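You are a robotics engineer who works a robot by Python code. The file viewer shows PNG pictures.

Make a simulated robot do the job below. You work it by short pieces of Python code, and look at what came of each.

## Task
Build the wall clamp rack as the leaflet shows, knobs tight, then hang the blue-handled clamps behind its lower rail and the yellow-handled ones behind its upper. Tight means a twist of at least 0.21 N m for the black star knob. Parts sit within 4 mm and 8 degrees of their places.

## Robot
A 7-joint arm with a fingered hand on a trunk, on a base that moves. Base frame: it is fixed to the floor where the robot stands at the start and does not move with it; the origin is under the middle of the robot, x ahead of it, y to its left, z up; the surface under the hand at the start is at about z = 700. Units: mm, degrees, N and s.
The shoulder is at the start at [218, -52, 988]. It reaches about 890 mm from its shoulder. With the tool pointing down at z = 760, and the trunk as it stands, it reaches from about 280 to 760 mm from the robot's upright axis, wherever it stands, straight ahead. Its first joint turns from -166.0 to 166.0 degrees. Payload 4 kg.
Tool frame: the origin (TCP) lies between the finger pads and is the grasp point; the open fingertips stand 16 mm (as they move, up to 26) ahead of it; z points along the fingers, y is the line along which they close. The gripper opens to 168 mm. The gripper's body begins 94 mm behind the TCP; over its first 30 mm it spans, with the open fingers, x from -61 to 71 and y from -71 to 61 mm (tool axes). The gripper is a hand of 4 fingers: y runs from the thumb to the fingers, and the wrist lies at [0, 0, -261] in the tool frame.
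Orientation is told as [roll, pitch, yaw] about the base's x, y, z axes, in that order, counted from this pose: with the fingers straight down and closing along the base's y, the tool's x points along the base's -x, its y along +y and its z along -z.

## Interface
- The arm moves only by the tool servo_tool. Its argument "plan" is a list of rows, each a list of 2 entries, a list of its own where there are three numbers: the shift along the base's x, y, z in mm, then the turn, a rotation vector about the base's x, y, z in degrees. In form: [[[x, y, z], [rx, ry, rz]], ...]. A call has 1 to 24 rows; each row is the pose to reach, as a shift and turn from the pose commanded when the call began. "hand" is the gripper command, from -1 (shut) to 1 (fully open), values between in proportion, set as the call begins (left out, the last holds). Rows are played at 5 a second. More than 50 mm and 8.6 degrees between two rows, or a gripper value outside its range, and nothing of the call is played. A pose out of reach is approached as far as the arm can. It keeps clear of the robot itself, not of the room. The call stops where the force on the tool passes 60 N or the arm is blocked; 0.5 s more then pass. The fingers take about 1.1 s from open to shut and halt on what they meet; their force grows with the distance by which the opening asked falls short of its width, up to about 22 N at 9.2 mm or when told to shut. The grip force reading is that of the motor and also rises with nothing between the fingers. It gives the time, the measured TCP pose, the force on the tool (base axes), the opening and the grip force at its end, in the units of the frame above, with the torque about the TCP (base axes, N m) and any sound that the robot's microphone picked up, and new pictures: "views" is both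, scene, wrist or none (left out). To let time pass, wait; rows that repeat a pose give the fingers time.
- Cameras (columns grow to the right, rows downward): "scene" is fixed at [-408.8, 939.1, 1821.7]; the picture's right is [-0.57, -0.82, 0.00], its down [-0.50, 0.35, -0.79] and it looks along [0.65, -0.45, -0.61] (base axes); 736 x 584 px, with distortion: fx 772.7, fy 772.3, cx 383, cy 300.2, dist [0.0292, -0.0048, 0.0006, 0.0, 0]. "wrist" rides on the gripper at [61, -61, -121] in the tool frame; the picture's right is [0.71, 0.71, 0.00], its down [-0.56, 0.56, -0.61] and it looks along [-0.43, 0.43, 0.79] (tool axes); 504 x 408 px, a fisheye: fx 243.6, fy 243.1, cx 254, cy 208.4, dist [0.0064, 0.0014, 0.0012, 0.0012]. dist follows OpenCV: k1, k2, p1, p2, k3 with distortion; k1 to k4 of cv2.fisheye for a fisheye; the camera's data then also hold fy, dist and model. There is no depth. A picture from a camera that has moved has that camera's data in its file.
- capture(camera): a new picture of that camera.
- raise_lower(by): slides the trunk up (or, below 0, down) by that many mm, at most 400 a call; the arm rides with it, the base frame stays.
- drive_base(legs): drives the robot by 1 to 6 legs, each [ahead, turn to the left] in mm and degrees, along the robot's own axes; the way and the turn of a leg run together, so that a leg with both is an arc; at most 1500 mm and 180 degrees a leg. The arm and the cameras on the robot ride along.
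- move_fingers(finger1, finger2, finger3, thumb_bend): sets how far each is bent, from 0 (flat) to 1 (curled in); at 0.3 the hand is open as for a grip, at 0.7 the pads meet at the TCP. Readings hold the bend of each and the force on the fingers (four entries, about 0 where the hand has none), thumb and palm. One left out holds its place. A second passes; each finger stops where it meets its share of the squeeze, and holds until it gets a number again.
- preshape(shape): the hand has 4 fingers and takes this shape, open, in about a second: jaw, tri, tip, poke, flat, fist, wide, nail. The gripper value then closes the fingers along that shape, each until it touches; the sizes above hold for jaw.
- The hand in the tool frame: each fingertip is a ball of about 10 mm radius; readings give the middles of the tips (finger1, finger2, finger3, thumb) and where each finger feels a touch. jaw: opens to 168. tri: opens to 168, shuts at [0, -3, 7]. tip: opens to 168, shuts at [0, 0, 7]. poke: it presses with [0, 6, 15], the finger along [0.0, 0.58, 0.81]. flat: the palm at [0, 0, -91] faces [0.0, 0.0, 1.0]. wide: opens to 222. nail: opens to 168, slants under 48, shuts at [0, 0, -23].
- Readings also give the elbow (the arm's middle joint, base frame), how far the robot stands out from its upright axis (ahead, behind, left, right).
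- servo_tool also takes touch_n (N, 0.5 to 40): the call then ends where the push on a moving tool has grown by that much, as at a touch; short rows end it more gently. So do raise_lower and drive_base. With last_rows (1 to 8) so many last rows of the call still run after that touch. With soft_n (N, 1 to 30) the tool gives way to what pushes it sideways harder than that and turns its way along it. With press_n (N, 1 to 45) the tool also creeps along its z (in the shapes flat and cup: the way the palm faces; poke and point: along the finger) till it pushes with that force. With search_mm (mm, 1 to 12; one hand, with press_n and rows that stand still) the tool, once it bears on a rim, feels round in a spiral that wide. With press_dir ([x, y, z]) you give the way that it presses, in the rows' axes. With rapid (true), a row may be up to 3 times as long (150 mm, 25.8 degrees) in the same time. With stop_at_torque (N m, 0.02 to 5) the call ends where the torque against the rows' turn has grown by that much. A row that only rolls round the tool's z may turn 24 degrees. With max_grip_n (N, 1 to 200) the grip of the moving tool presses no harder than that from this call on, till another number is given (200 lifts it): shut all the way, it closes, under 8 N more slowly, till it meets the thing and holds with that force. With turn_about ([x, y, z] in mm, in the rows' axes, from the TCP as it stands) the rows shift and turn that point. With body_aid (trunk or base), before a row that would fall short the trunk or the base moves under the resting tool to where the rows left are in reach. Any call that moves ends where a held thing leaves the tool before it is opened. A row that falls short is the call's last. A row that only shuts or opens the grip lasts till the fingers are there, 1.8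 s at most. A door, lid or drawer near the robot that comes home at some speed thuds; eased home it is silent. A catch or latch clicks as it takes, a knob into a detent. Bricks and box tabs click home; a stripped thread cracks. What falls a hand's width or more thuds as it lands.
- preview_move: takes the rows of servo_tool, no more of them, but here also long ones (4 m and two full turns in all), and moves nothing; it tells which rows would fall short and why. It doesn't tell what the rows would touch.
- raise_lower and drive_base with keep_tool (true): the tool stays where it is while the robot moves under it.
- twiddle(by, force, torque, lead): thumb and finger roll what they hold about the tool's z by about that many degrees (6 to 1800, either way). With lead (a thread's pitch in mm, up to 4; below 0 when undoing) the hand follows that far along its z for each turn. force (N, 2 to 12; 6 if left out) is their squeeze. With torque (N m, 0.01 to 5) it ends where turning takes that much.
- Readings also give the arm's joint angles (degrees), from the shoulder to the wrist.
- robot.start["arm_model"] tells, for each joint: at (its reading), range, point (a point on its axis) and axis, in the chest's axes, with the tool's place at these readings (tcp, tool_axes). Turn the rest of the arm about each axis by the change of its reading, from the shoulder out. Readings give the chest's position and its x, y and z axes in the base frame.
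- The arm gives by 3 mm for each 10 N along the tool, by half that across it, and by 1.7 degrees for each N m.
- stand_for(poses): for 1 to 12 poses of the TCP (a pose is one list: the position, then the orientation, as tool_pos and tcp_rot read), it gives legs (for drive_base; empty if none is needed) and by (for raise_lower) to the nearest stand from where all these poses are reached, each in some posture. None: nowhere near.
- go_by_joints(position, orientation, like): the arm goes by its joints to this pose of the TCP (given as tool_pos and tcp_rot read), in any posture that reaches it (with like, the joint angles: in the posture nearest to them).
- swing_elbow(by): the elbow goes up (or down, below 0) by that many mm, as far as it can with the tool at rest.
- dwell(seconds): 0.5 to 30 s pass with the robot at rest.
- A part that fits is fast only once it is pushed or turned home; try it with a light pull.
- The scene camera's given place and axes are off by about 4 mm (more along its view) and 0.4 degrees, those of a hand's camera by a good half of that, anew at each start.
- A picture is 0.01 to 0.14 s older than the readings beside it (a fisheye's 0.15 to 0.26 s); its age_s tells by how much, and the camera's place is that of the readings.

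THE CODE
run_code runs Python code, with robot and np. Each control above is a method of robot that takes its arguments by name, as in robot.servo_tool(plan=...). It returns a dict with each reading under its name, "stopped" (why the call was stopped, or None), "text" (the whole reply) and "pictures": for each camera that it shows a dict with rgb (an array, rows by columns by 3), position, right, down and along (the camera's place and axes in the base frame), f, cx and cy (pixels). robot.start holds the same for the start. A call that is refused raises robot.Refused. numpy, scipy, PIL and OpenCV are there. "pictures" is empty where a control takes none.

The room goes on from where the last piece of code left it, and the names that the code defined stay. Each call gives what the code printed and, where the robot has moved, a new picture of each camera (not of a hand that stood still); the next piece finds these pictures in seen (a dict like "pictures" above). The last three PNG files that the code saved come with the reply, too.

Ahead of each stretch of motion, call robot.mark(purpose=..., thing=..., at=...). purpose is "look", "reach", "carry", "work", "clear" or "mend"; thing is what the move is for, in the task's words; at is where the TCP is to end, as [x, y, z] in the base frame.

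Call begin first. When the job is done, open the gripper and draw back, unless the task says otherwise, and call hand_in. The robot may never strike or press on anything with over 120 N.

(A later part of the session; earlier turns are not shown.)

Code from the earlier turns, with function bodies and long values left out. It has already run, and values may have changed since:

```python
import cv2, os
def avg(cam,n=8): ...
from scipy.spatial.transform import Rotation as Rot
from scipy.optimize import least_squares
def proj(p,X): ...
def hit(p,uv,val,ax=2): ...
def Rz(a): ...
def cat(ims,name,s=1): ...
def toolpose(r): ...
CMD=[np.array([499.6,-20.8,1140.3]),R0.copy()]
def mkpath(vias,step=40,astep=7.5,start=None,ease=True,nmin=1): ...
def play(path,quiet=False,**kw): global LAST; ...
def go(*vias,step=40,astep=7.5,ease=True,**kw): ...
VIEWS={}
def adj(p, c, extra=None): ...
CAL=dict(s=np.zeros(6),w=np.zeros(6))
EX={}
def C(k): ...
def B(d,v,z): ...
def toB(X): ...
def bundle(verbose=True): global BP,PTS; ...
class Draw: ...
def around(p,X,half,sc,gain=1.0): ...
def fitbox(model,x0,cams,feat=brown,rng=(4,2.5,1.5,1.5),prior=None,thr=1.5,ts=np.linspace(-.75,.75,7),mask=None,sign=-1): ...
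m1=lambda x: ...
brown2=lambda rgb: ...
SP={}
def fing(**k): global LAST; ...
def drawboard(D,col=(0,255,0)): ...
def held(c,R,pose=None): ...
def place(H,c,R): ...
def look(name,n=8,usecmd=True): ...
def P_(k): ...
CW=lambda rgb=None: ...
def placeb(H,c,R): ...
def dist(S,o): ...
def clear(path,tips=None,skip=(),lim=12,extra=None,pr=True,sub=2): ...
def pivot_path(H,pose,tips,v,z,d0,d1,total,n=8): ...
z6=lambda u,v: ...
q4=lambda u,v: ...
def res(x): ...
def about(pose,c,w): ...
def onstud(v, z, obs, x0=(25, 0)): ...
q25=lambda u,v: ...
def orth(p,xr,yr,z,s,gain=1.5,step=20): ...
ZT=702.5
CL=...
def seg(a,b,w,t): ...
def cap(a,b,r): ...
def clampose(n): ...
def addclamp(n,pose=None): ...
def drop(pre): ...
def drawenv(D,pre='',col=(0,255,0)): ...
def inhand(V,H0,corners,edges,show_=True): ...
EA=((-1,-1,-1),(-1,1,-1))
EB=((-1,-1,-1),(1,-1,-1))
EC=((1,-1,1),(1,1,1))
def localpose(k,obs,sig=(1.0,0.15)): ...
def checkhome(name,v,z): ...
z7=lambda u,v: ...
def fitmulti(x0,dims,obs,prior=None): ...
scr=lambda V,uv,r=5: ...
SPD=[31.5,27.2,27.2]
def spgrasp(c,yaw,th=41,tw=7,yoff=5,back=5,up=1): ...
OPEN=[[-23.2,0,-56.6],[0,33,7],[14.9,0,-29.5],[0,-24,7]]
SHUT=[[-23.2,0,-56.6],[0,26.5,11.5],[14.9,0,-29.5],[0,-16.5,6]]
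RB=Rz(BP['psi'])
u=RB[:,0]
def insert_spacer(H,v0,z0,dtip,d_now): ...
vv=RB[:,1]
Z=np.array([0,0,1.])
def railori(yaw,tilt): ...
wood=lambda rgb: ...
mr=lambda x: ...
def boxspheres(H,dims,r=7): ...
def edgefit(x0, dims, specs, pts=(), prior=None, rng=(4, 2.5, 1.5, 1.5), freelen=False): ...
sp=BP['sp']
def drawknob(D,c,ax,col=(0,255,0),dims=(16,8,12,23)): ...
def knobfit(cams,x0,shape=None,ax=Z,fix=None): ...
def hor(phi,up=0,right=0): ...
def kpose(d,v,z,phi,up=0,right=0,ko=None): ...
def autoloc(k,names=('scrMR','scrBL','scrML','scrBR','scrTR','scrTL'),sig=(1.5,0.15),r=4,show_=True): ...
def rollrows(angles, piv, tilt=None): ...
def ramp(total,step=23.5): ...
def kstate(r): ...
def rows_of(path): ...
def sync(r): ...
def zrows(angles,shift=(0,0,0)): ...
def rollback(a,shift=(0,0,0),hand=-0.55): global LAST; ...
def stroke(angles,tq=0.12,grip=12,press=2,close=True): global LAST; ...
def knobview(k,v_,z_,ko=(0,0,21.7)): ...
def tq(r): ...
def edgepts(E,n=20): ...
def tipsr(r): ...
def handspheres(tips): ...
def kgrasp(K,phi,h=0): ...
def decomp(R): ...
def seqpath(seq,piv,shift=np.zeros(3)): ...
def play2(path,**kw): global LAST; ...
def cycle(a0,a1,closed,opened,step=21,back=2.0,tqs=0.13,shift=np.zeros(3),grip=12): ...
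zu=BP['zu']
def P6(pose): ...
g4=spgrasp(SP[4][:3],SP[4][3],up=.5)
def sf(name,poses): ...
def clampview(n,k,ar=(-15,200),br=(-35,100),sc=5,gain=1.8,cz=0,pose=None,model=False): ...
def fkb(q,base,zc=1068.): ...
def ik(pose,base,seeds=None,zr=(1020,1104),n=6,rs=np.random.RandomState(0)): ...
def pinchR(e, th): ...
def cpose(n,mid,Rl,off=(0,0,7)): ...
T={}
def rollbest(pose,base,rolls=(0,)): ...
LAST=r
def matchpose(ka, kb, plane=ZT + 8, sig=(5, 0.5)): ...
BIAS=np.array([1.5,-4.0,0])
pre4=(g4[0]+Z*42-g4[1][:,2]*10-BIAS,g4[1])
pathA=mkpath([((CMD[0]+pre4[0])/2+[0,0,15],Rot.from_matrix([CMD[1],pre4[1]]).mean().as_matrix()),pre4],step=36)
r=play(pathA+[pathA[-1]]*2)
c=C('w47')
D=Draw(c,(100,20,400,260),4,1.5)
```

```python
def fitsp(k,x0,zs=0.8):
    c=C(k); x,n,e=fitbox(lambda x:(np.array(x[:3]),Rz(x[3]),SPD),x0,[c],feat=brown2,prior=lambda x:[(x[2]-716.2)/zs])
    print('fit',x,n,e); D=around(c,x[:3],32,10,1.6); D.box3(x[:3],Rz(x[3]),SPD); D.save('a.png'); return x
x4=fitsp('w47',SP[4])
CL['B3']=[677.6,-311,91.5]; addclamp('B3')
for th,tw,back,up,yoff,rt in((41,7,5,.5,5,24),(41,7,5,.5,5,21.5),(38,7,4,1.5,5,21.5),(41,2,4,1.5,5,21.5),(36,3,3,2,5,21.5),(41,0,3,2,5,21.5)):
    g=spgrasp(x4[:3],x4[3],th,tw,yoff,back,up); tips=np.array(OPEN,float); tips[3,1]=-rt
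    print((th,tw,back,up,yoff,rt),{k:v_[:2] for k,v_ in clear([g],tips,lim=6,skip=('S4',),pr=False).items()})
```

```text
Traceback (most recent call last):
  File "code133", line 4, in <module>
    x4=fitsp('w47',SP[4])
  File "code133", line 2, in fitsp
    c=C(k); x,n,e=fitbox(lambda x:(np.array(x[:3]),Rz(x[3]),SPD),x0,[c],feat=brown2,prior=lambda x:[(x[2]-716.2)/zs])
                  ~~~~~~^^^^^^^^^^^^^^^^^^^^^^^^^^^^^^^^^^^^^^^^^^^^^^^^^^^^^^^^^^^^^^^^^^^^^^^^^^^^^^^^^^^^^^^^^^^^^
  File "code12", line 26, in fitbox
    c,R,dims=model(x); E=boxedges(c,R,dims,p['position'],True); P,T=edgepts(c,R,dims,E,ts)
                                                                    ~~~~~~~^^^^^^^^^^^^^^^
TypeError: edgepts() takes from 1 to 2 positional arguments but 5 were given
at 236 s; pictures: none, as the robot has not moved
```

```python
import linecache, ast
defs={}
for i in range(1,134):
    src=''.join(linecache.getlines('code%d'%i))
    if not src: continue
    try: tr=ast.parse(src)
    except: continue
    for nd in tr.body:
        if isinstance(nd,ast.FunctionDef): defs.setdefault(nd.name,[]).append((i,ast.get_source_segment(src,nd)))
        if isinstance(nd,ast.Assign) and isinstance(nd.value,ast.Lambda) and isinstance(nd.targets[0],ast.Name): defs.setdefault(nd.targets[0].id,[]).append((i,ast.get_source_segment(src,nd)))
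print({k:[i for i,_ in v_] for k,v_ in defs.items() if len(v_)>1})
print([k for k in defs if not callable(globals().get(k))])
linepts=edgepts; exec(defs['edgepts'][0][1]); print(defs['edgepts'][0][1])
```

```text
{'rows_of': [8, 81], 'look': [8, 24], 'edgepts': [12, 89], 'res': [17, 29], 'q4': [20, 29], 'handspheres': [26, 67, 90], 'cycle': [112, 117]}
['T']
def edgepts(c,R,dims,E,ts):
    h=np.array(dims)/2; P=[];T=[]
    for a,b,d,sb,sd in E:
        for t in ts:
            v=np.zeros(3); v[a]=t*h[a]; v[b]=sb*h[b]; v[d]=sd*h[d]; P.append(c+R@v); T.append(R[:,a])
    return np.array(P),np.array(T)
at 236 s; pictures: none, as the robot has not moved
```

```python
print(defs['T']); TT=T
x4=fitsp('w47',SP[4])
CL['B3']=[677.6,-311,91.5]; addclamp('B3')
for th,tw,back,up,yoff,rt in((41,7,5,.5,5,24),(41,7,5,.5,5,21.5),(38,7,4,1.5,5,21.5),(41,2,4,1.5,5,21.5),(36,3,3,2,5,21.5),(41,0,3,2,5,21.5)):
    g=spgrasp(x4[:3],x4[3],th,tw,yoff,back,up); tips=np.array(OPEN,float); tips[3,1]=-rt
    print((th,tw,back,up,yoff,rt),{k:v_[:2] for k,v_ in clear([g],tips,lim=6,skip=('S4',),pr=False).items()})
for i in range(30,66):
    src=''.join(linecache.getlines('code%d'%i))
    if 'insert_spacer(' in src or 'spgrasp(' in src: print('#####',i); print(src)
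```

```text
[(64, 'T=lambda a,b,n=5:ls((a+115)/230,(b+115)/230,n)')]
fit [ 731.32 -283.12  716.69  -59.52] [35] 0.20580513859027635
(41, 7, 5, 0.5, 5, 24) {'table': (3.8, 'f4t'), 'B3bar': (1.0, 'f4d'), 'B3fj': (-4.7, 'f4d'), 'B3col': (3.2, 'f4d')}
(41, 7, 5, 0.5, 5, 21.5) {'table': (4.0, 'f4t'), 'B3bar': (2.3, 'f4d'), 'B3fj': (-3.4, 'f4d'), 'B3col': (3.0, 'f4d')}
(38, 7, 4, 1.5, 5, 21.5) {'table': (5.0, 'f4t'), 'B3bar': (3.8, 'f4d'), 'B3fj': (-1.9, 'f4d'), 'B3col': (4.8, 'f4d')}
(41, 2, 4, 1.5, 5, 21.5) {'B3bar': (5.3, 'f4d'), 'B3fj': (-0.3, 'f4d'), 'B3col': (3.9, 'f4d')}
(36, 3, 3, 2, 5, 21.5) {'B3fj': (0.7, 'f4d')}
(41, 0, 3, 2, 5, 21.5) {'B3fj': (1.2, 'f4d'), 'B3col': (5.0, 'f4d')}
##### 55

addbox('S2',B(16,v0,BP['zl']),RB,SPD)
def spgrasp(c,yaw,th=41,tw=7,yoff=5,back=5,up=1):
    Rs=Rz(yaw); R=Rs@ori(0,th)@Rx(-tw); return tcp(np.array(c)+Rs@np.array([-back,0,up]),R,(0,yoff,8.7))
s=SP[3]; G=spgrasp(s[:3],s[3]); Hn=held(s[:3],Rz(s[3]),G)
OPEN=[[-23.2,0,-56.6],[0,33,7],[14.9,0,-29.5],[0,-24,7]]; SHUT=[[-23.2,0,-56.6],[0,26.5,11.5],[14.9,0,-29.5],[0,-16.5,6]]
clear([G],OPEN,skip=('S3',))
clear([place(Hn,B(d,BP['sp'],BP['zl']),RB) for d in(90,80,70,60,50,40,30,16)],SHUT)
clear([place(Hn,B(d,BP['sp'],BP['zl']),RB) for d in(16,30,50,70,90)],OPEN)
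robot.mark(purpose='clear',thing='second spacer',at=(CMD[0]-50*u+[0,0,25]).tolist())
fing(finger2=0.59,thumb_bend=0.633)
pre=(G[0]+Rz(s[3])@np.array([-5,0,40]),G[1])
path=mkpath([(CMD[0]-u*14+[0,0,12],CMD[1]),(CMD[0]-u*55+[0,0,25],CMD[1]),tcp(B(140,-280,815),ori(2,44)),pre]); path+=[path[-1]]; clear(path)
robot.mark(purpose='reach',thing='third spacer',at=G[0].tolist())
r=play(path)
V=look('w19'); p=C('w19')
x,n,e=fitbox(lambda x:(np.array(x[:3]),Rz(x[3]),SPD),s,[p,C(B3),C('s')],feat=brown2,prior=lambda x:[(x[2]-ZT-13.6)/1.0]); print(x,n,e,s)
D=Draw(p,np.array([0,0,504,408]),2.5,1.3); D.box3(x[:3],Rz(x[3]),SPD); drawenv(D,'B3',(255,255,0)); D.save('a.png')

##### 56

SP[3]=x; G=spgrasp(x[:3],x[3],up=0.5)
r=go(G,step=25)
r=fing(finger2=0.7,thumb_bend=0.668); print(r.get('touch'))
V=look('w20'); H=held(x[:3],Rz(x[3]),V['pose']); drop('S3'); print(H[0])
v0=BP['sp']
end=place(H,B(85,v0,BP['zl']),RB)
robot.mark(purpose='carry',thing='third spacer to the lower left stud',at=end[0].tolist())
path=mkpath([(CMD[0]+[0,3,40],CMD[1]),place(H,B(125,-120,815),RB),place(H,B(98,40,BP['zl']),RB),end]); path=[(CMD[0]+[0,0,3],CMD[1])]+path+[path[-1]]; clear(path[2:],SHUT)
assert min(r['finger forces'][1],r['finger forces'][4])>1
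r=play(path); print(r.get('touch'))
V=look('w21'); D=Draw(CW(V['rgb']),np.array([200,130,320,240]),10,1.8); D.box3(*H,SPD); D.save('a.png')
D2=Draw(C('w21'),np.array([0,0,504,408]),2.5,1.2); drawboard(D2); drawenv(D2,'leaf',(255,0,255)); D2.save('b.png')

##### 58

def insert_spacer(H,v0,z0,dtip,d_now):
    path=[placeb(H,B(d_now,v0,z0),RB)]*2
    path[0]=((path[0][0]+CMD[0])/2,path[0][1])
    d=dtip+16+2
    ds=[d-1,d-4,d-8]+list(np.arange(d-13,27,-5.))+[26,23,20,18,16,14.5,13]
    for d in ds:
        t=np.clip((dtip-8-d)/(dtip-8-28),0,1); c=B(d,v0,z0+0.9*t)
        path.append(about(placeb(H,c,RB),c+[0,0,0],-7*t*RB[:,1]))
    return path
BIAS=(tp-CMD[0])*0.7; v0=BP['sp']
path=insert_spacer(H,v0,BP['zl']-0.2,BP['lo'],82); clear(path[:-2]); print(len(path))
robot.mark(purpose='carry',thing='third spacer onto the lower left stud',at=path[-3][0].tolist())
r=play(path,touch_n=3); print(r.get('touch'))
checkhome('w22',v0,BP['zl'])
at 236 s; pictures: a.png
```

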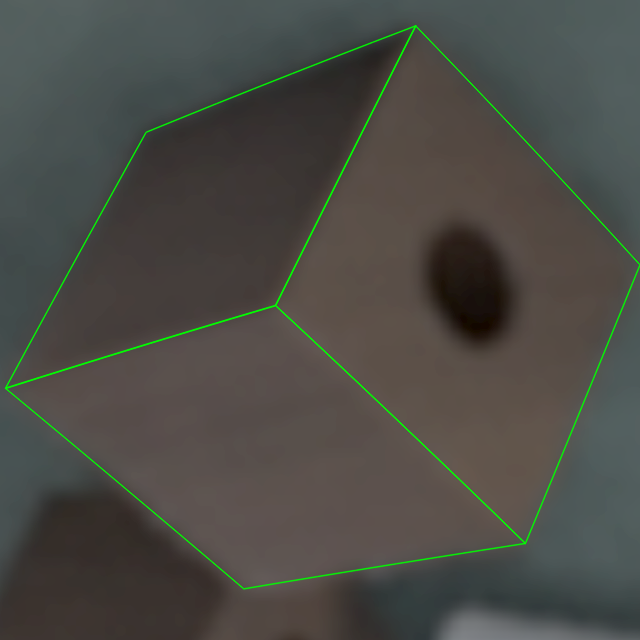

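```python
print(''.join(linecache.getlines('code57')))
for th,tw,back,up,yoff,rt in((41,7,1,1.5,5,22),(38,7,1,1.5,5,22),(38,6,0,2,5,22),(40,5,0,1.5,5,22)):
    g=spgrasp(x4[:3],x4[3],th,tw,yoff,back,up); tips=np.array(OPEN,float); tips[3,1]=-rt; Hn=held(x4[:3],Rz(x4[3]),g)
    print((th,tw,back,up,yoff,rt),{k:v_[:2] for k,v_ in clear([g],tips,lim=6,skip=('S4',),pr=False).items()},clear([about(place(Hn,B(15,-sp,zu+1),RB),B(15,-sp,zu),-7*vv)],SHUT,lim=15,pr=False))
```

```text
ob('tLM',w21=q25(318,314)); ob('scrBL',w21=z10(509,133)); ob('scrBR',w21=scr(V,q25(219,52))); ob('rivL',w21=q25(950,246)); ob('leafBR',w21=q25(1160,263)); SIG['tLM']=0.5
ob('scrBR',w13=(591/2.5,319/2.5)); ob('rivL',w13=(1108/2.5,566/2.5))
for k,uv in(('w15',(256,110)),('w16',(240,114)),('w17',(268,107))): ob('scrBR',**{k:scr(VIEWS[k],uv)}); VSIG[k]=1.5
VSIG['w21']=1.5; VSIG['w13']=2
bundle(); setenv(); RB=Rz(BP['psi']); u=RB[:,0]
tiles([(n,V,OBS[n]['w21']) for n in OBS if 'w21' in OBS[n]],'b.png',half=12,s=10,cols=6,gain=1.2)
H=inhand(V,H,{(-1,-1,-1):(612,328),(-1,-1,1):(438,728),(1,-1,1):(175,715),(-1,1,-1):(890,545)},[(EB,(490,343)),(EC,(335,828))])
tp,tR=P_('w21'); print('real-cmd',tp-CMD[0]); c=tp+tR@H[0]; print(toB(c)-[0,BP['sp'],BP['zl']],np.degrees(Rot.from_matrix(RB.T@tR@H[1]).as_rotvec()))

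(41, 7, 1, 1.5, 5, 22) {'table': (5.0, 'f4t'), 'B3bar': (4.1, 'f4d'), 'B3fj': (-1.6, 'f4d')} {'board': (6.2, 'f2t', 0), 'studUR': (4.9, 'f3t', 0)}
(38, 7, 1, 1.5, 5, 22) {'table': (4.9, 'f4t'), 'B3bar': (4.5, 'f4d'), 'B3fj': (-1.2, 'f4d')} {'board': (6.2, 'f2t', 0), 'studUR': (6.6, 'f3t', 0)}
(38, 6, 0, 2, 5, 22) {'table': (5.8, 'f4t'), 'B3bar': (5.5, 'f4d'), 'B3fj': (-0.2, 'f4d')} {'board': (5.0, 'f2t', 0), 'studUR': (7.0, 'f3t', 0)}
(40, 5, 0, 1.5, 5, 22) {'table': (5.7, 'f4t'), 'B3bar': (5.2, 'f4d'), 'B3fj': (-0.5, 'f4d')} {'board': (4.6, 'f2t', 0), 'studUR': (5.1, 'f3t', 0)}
at 236 s; pictures: none, as the robot has not moved
```

```python
CL['B3']=[675,-311,91.5]; addclamp('B3')
G=spgrasp(x4[:3],x4[3],39,7,3.5,2,1.5); Gc=(G[0]-BIAS,G[1])
r=go((Gc[0]+Z*14-Gc[1][:,2]*3,Gc[1]),Gc,step=22,touch_n=6) if False else go((Gc[0]+Z*14-Gc[1][:,2]*3,Gc[1]),Gc,step=22)
r=fing(finger2=0.7,thumb_bend=0.668); print(r.get('touch'))
V=look('w48'); EX['w48']=np.r_[BIAS,0,0,0]; H=held(x4[:3],Rz(x4[3]),P_('w48')); print(H[0])
D=Draw(CW(V['rgb']),np.array([200,130,320,240]),8,1.8); D.box3(*H,SPD); D.save('a.png')
```

```text
clock=237.3; stopped=None; tool_pos=[722.7, -275.0, 723.6]; tcp_rot=[7.3, -39.0, -59.6]; contact_force=[0.1, 0.6, -0.3]; wrist_torque=[0.02, 0.0, 0.0]; grip_width=56.0; gripper_force=0.0; bend=[1.0, 0.59, 0.87, 0.62]; finger forces=[0.1, 0.1, 0.1, 0.0, 0.0, 0.0]; fingertips=[[-22.8, 0.6, -55.3], [-0.5, 32.4, 5.5], [16.4, -0.2, -25.6], [-0.3, -26.5, 7.6]]; joint angles=[54.1, -42.2, 55.7, 108.4, 23.1, -16.4, -44.8]
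  err [ 0.42  0.24 -0.97] [ 0.12 -0.2   0.1 ]
clock=238.5; stopped=None; contact_force=[-0.2, 0.1, 0.8]; grip_width=53.5; bend=[1.0, 0.61, 0.87, 0.66]; finger forces=[0.0, 1.2, 0.0, 0.0, 1.0, 0.1]; fingertips=[[-22.8, 0.6, -55.3], [0.7, 26.4, 8.8], [16.4, -0.2, -25.6], [-0.3, -19.3, 7.4]]
[None, [-0.7, 17.8, 8.5], None, [0.4, -9.8, 8.3]]
[-0.24  2.11 10.48]
at 238 s; pictures: scene, wrist, a.png
```

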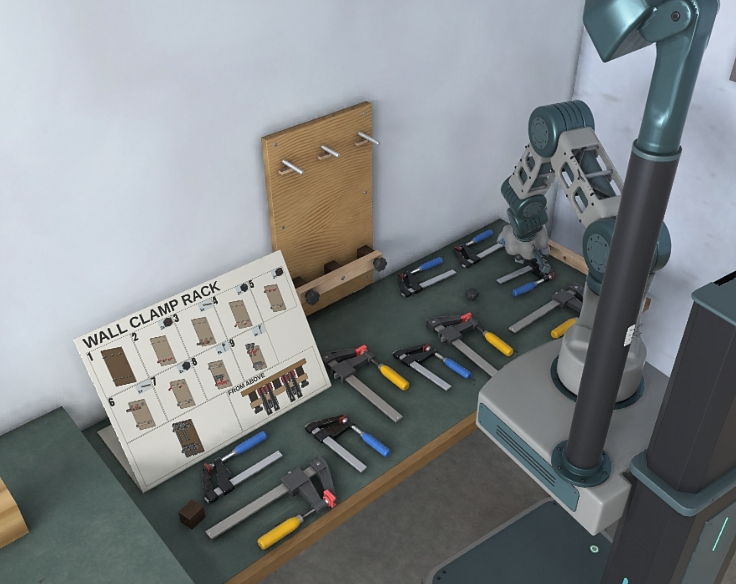

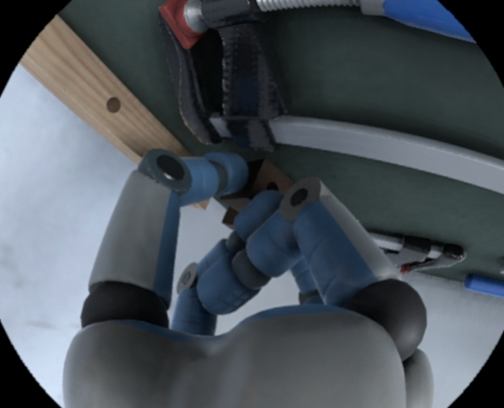

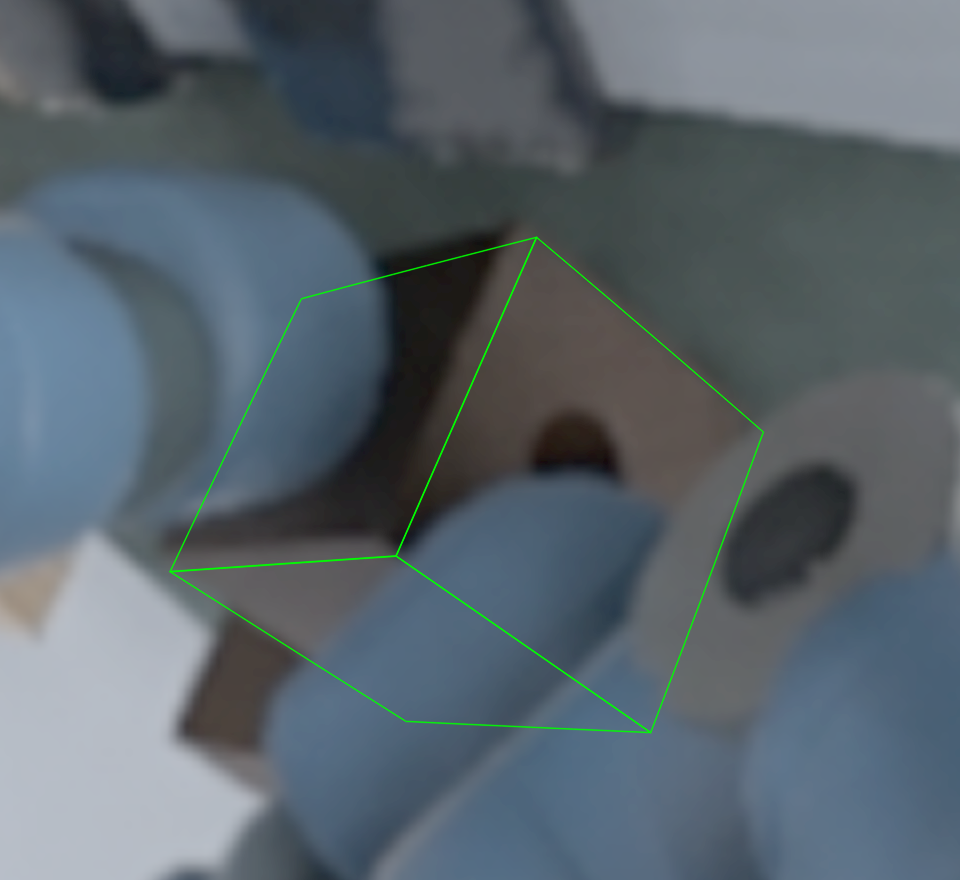

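```python
drop('S4'); H=(H[0]+[0,1.5,0],H[1]); v0=-sp; BIAS=np.array([2,-3.,0])
end=placeb(H,B(85,v0,zu),RB)
robot.mark(purpose='carry',thing='spacer to the upper right stud',at=end[0].tolist())
path=mkpath([(CMD[0]+[0,2,45],CMD[1]),placeb(H,B(135,-330,930),Rz(-25)),placeb(H,B(105,-150,1085),Rz(2)),end],step=45); path=[(CMD[0]+[0,0,.5],CMD[1]),(CMD[0]+[0,0,5],CMD[1])]+path+[path[-1]]*2; clear(path[3:],SHUT); print(len(path))
t=robot.preview_move(plan=rows_of(path))['text']; print(t[:200])
if t.startswith('every'):
    r=play(path); print(r.get('touch'))
    V=look('w49'); EX['w49']=np.r_[BIAS,0,0,0]; D=Draw(CW(V['rgb']),np.array([200,130,320,240]),10,1.8); D.box3(*H,SPD); D.save('a.png')
    D2=Draw(C('w49'),np.array([0,0,504,408]),2.5,1.2); drawboard(D2); D2.save('b.png')
```

```text
clear {}
19
every row is in reach
fingertips at the last pose, as now bent (base frame): [[723.0, 121.0, 1181.0], [739.0, 156.0, 1119.0], [710.0, 123.0, 1134.0], [746.0, 113.0, 1117.0]]
clock=242.5; stopped=None; tool_pos=[736.0, 131.4, 1123.8]; tcp_rot=[7.3, -38.9, 6.3]; contact_force=[-0.3, 0.3, 0.5]; wrist_torque=[-0.02, 0.02, -0.01]; grip_width=53.3; gripper_force=1.8; bend=[1.0, 0.61, 0.87, 0.66]; finger forces=[0.0, 1.8, 0.0, 0.1, 1.9, 0.1]; fingertips=[[-22.8, 0.6, -55.3], [0.1, 27.2, 10.1], [16.4, -0.2, -25.6], [-0.1, -17.6, 7.7]]; joint angles=[42.4, -64.6, -5.9, 104.5, 3.7, 41.9, -80.1]
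  err [-2.36  2.18  0.18] [ 0.05  0.15 -0.07]
[None, [0.2, 18.3, 8.2], None, [0.3, -9.0, 8.4]]
at 242 s; pictures: scene, wrist, a.png, b.png
```

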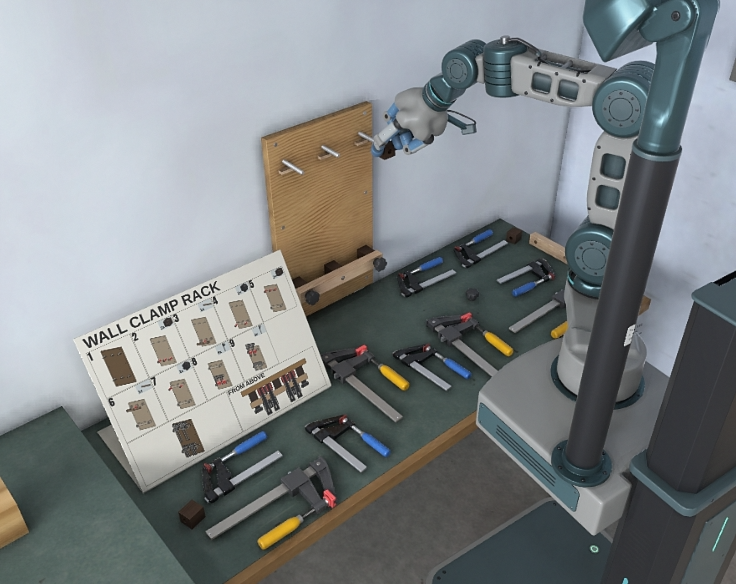

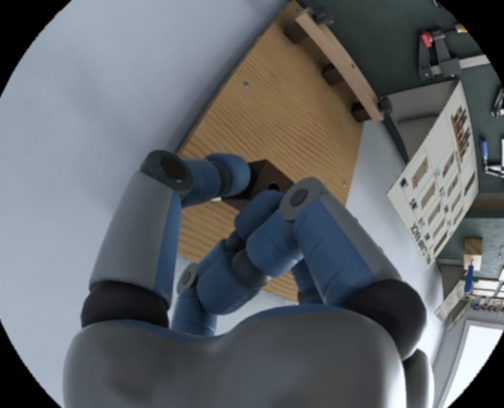

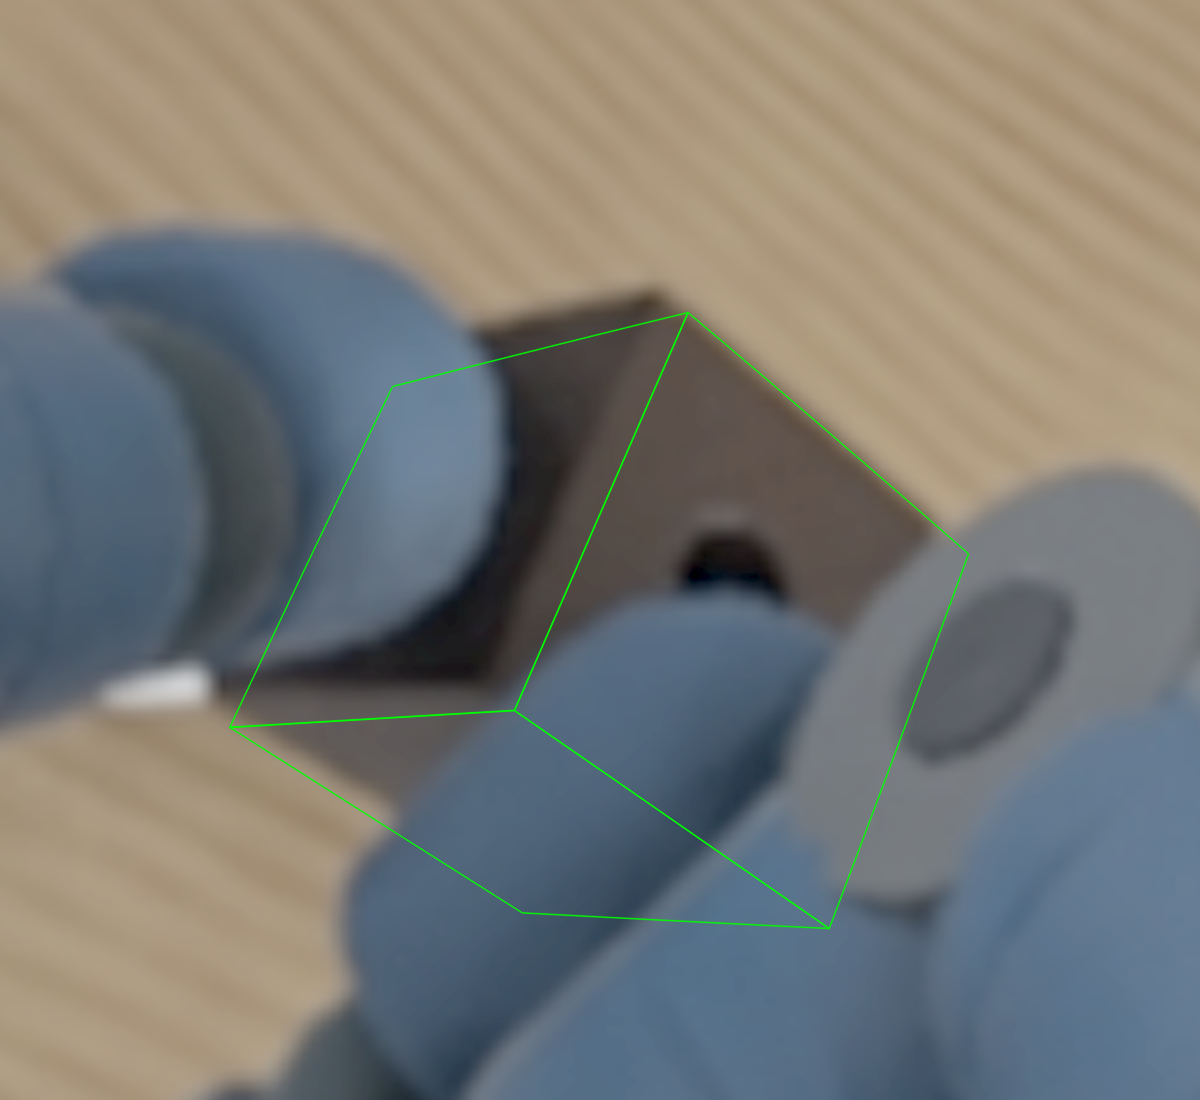

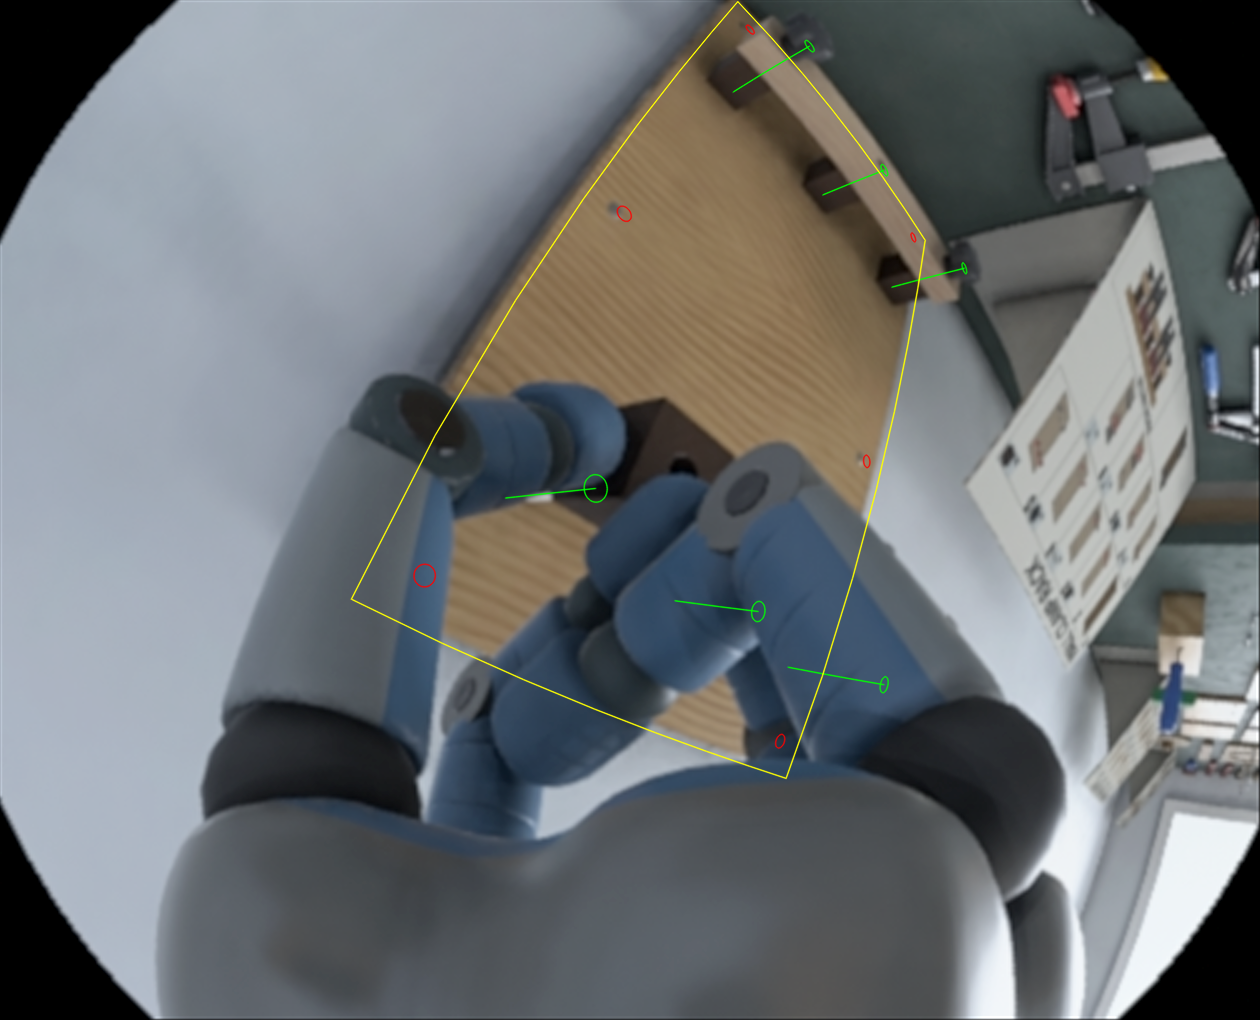

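```python
H=inhand(V,H,{(-1,-1,-1):(658,288),(-1,-1,1):(490,684),(1,-1,1):(212,690)},[(EA,(915,525)),(EB,(490,333)),(EC,(390,805))])
def loc(k,obs,sig=(3,.25)):
    tp=localpose(k,obs,sig); c=C(k); ims=[]
    for n,uv in obs.items():
        D=Draw(c,(int(uv[0])-10,int(uv[1])-10,int(uv[0])+10,int(uv[1])+10),10,1.4); D.ball(PTS[n],1.5); cv2.circle(D.im,tuple(int(x) for x in (np.array(uv)-[int(uv[0])-10,int(uv[1])-10])*10),3,(255,0,0),1); ims.append(D.im)
    cv2.imwrite('loc.png',np.hstack(ims)[...,::-1]); print('real-cmd',RB.T@(tp[0]-CMD[0]),np.degrees(Rot.from_matrix(RB.T@tp[1]@CMD[1].T@RB).as_rotvec())); return tp
tp,tR=loc('w49',{'scrMR':scr(V,(613/2.5,208/2.5),3),'scrML':scr(V,(860/2.5,457/2.5),3),'tLM':scr(V,(880/2.5,163/2.5),2)})
cS=tp+tR@H[0]; print(toB(cS)-[0,v0,zu],np.degrees(Rot.from_matrix(RB.T@tR@H[1]).as_rotvec()))
Sx=avg('scene',8); D2=around(C(Sx),B(55,v0,zu),60,12,1.4); D2.box3(cS,tR@H[1],SPD); D2.line([B(0,v0,zu),B(62,v0,zu)],(255,0,0))
D=Draw(C('w49'),(195,175,255,225),12,1.5)
for d_ in(10,20,30,40): D.ring(B(d_,v0,zu),u,4,(255,0,0))
cat([D.im,D2.im],'b.png')
```

```text
in hand [-2.71  3.31 16.55] turn [-0.75  0.54 -1.85] res [-0.13  2.02  0.07 -0.92 -0.53  0.06  1.13 -0.27 -0.01 -0.36] sd [0.4  0.31 0.83 0.78 0.55 0.45]
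local [-0.02  0.97 -2.11  0.1  -0.26  0.1 ] [ 0.19 -0.71  1.12  0.23 -1.43  0.83]
real-cmd [-0.34  2.69 -1.72] [ 0.13 -0.2  -0.  ]
[81.21  6.37 -4.82] [-0.61  0.35 -1.85]
at 242 s; pictures: a.png, loc.png
```

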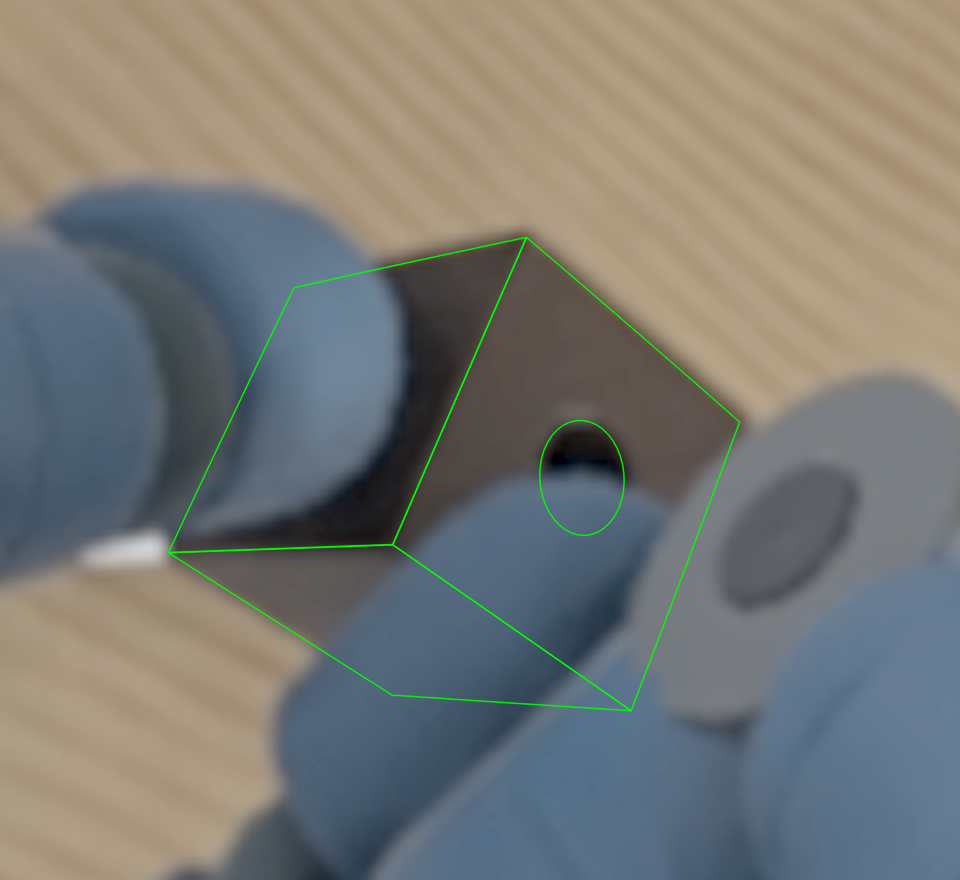

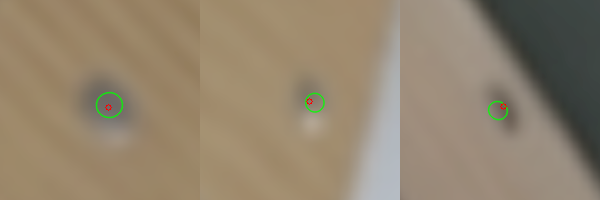

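```python
D2=around(C(Sx),B(55,v0,zu),60,14,1.4); D2.box3(cS,tR@H[1],SPD); D2.line([B(0,v0,zu),B(62,v0,zu)],(255,0,0))
for t_ in V['tips'][[1,3]]: D2.ball(tp+tR@t_,10,(255,255,0))
D2.save('c.png'); around(C(Sx),B(55,v0,zu),60,14,1.4).save('d.png')
D=Draw(C('w49'),(195,175,255,225),12,1.5)
for d_ in(10,20,30,40): D.ring(B(d_,v0,zu),u,4,(255,0,0))
D.save('e.png')
```

```text
at 242 s; pictures: c.png, d.png, e.png
```

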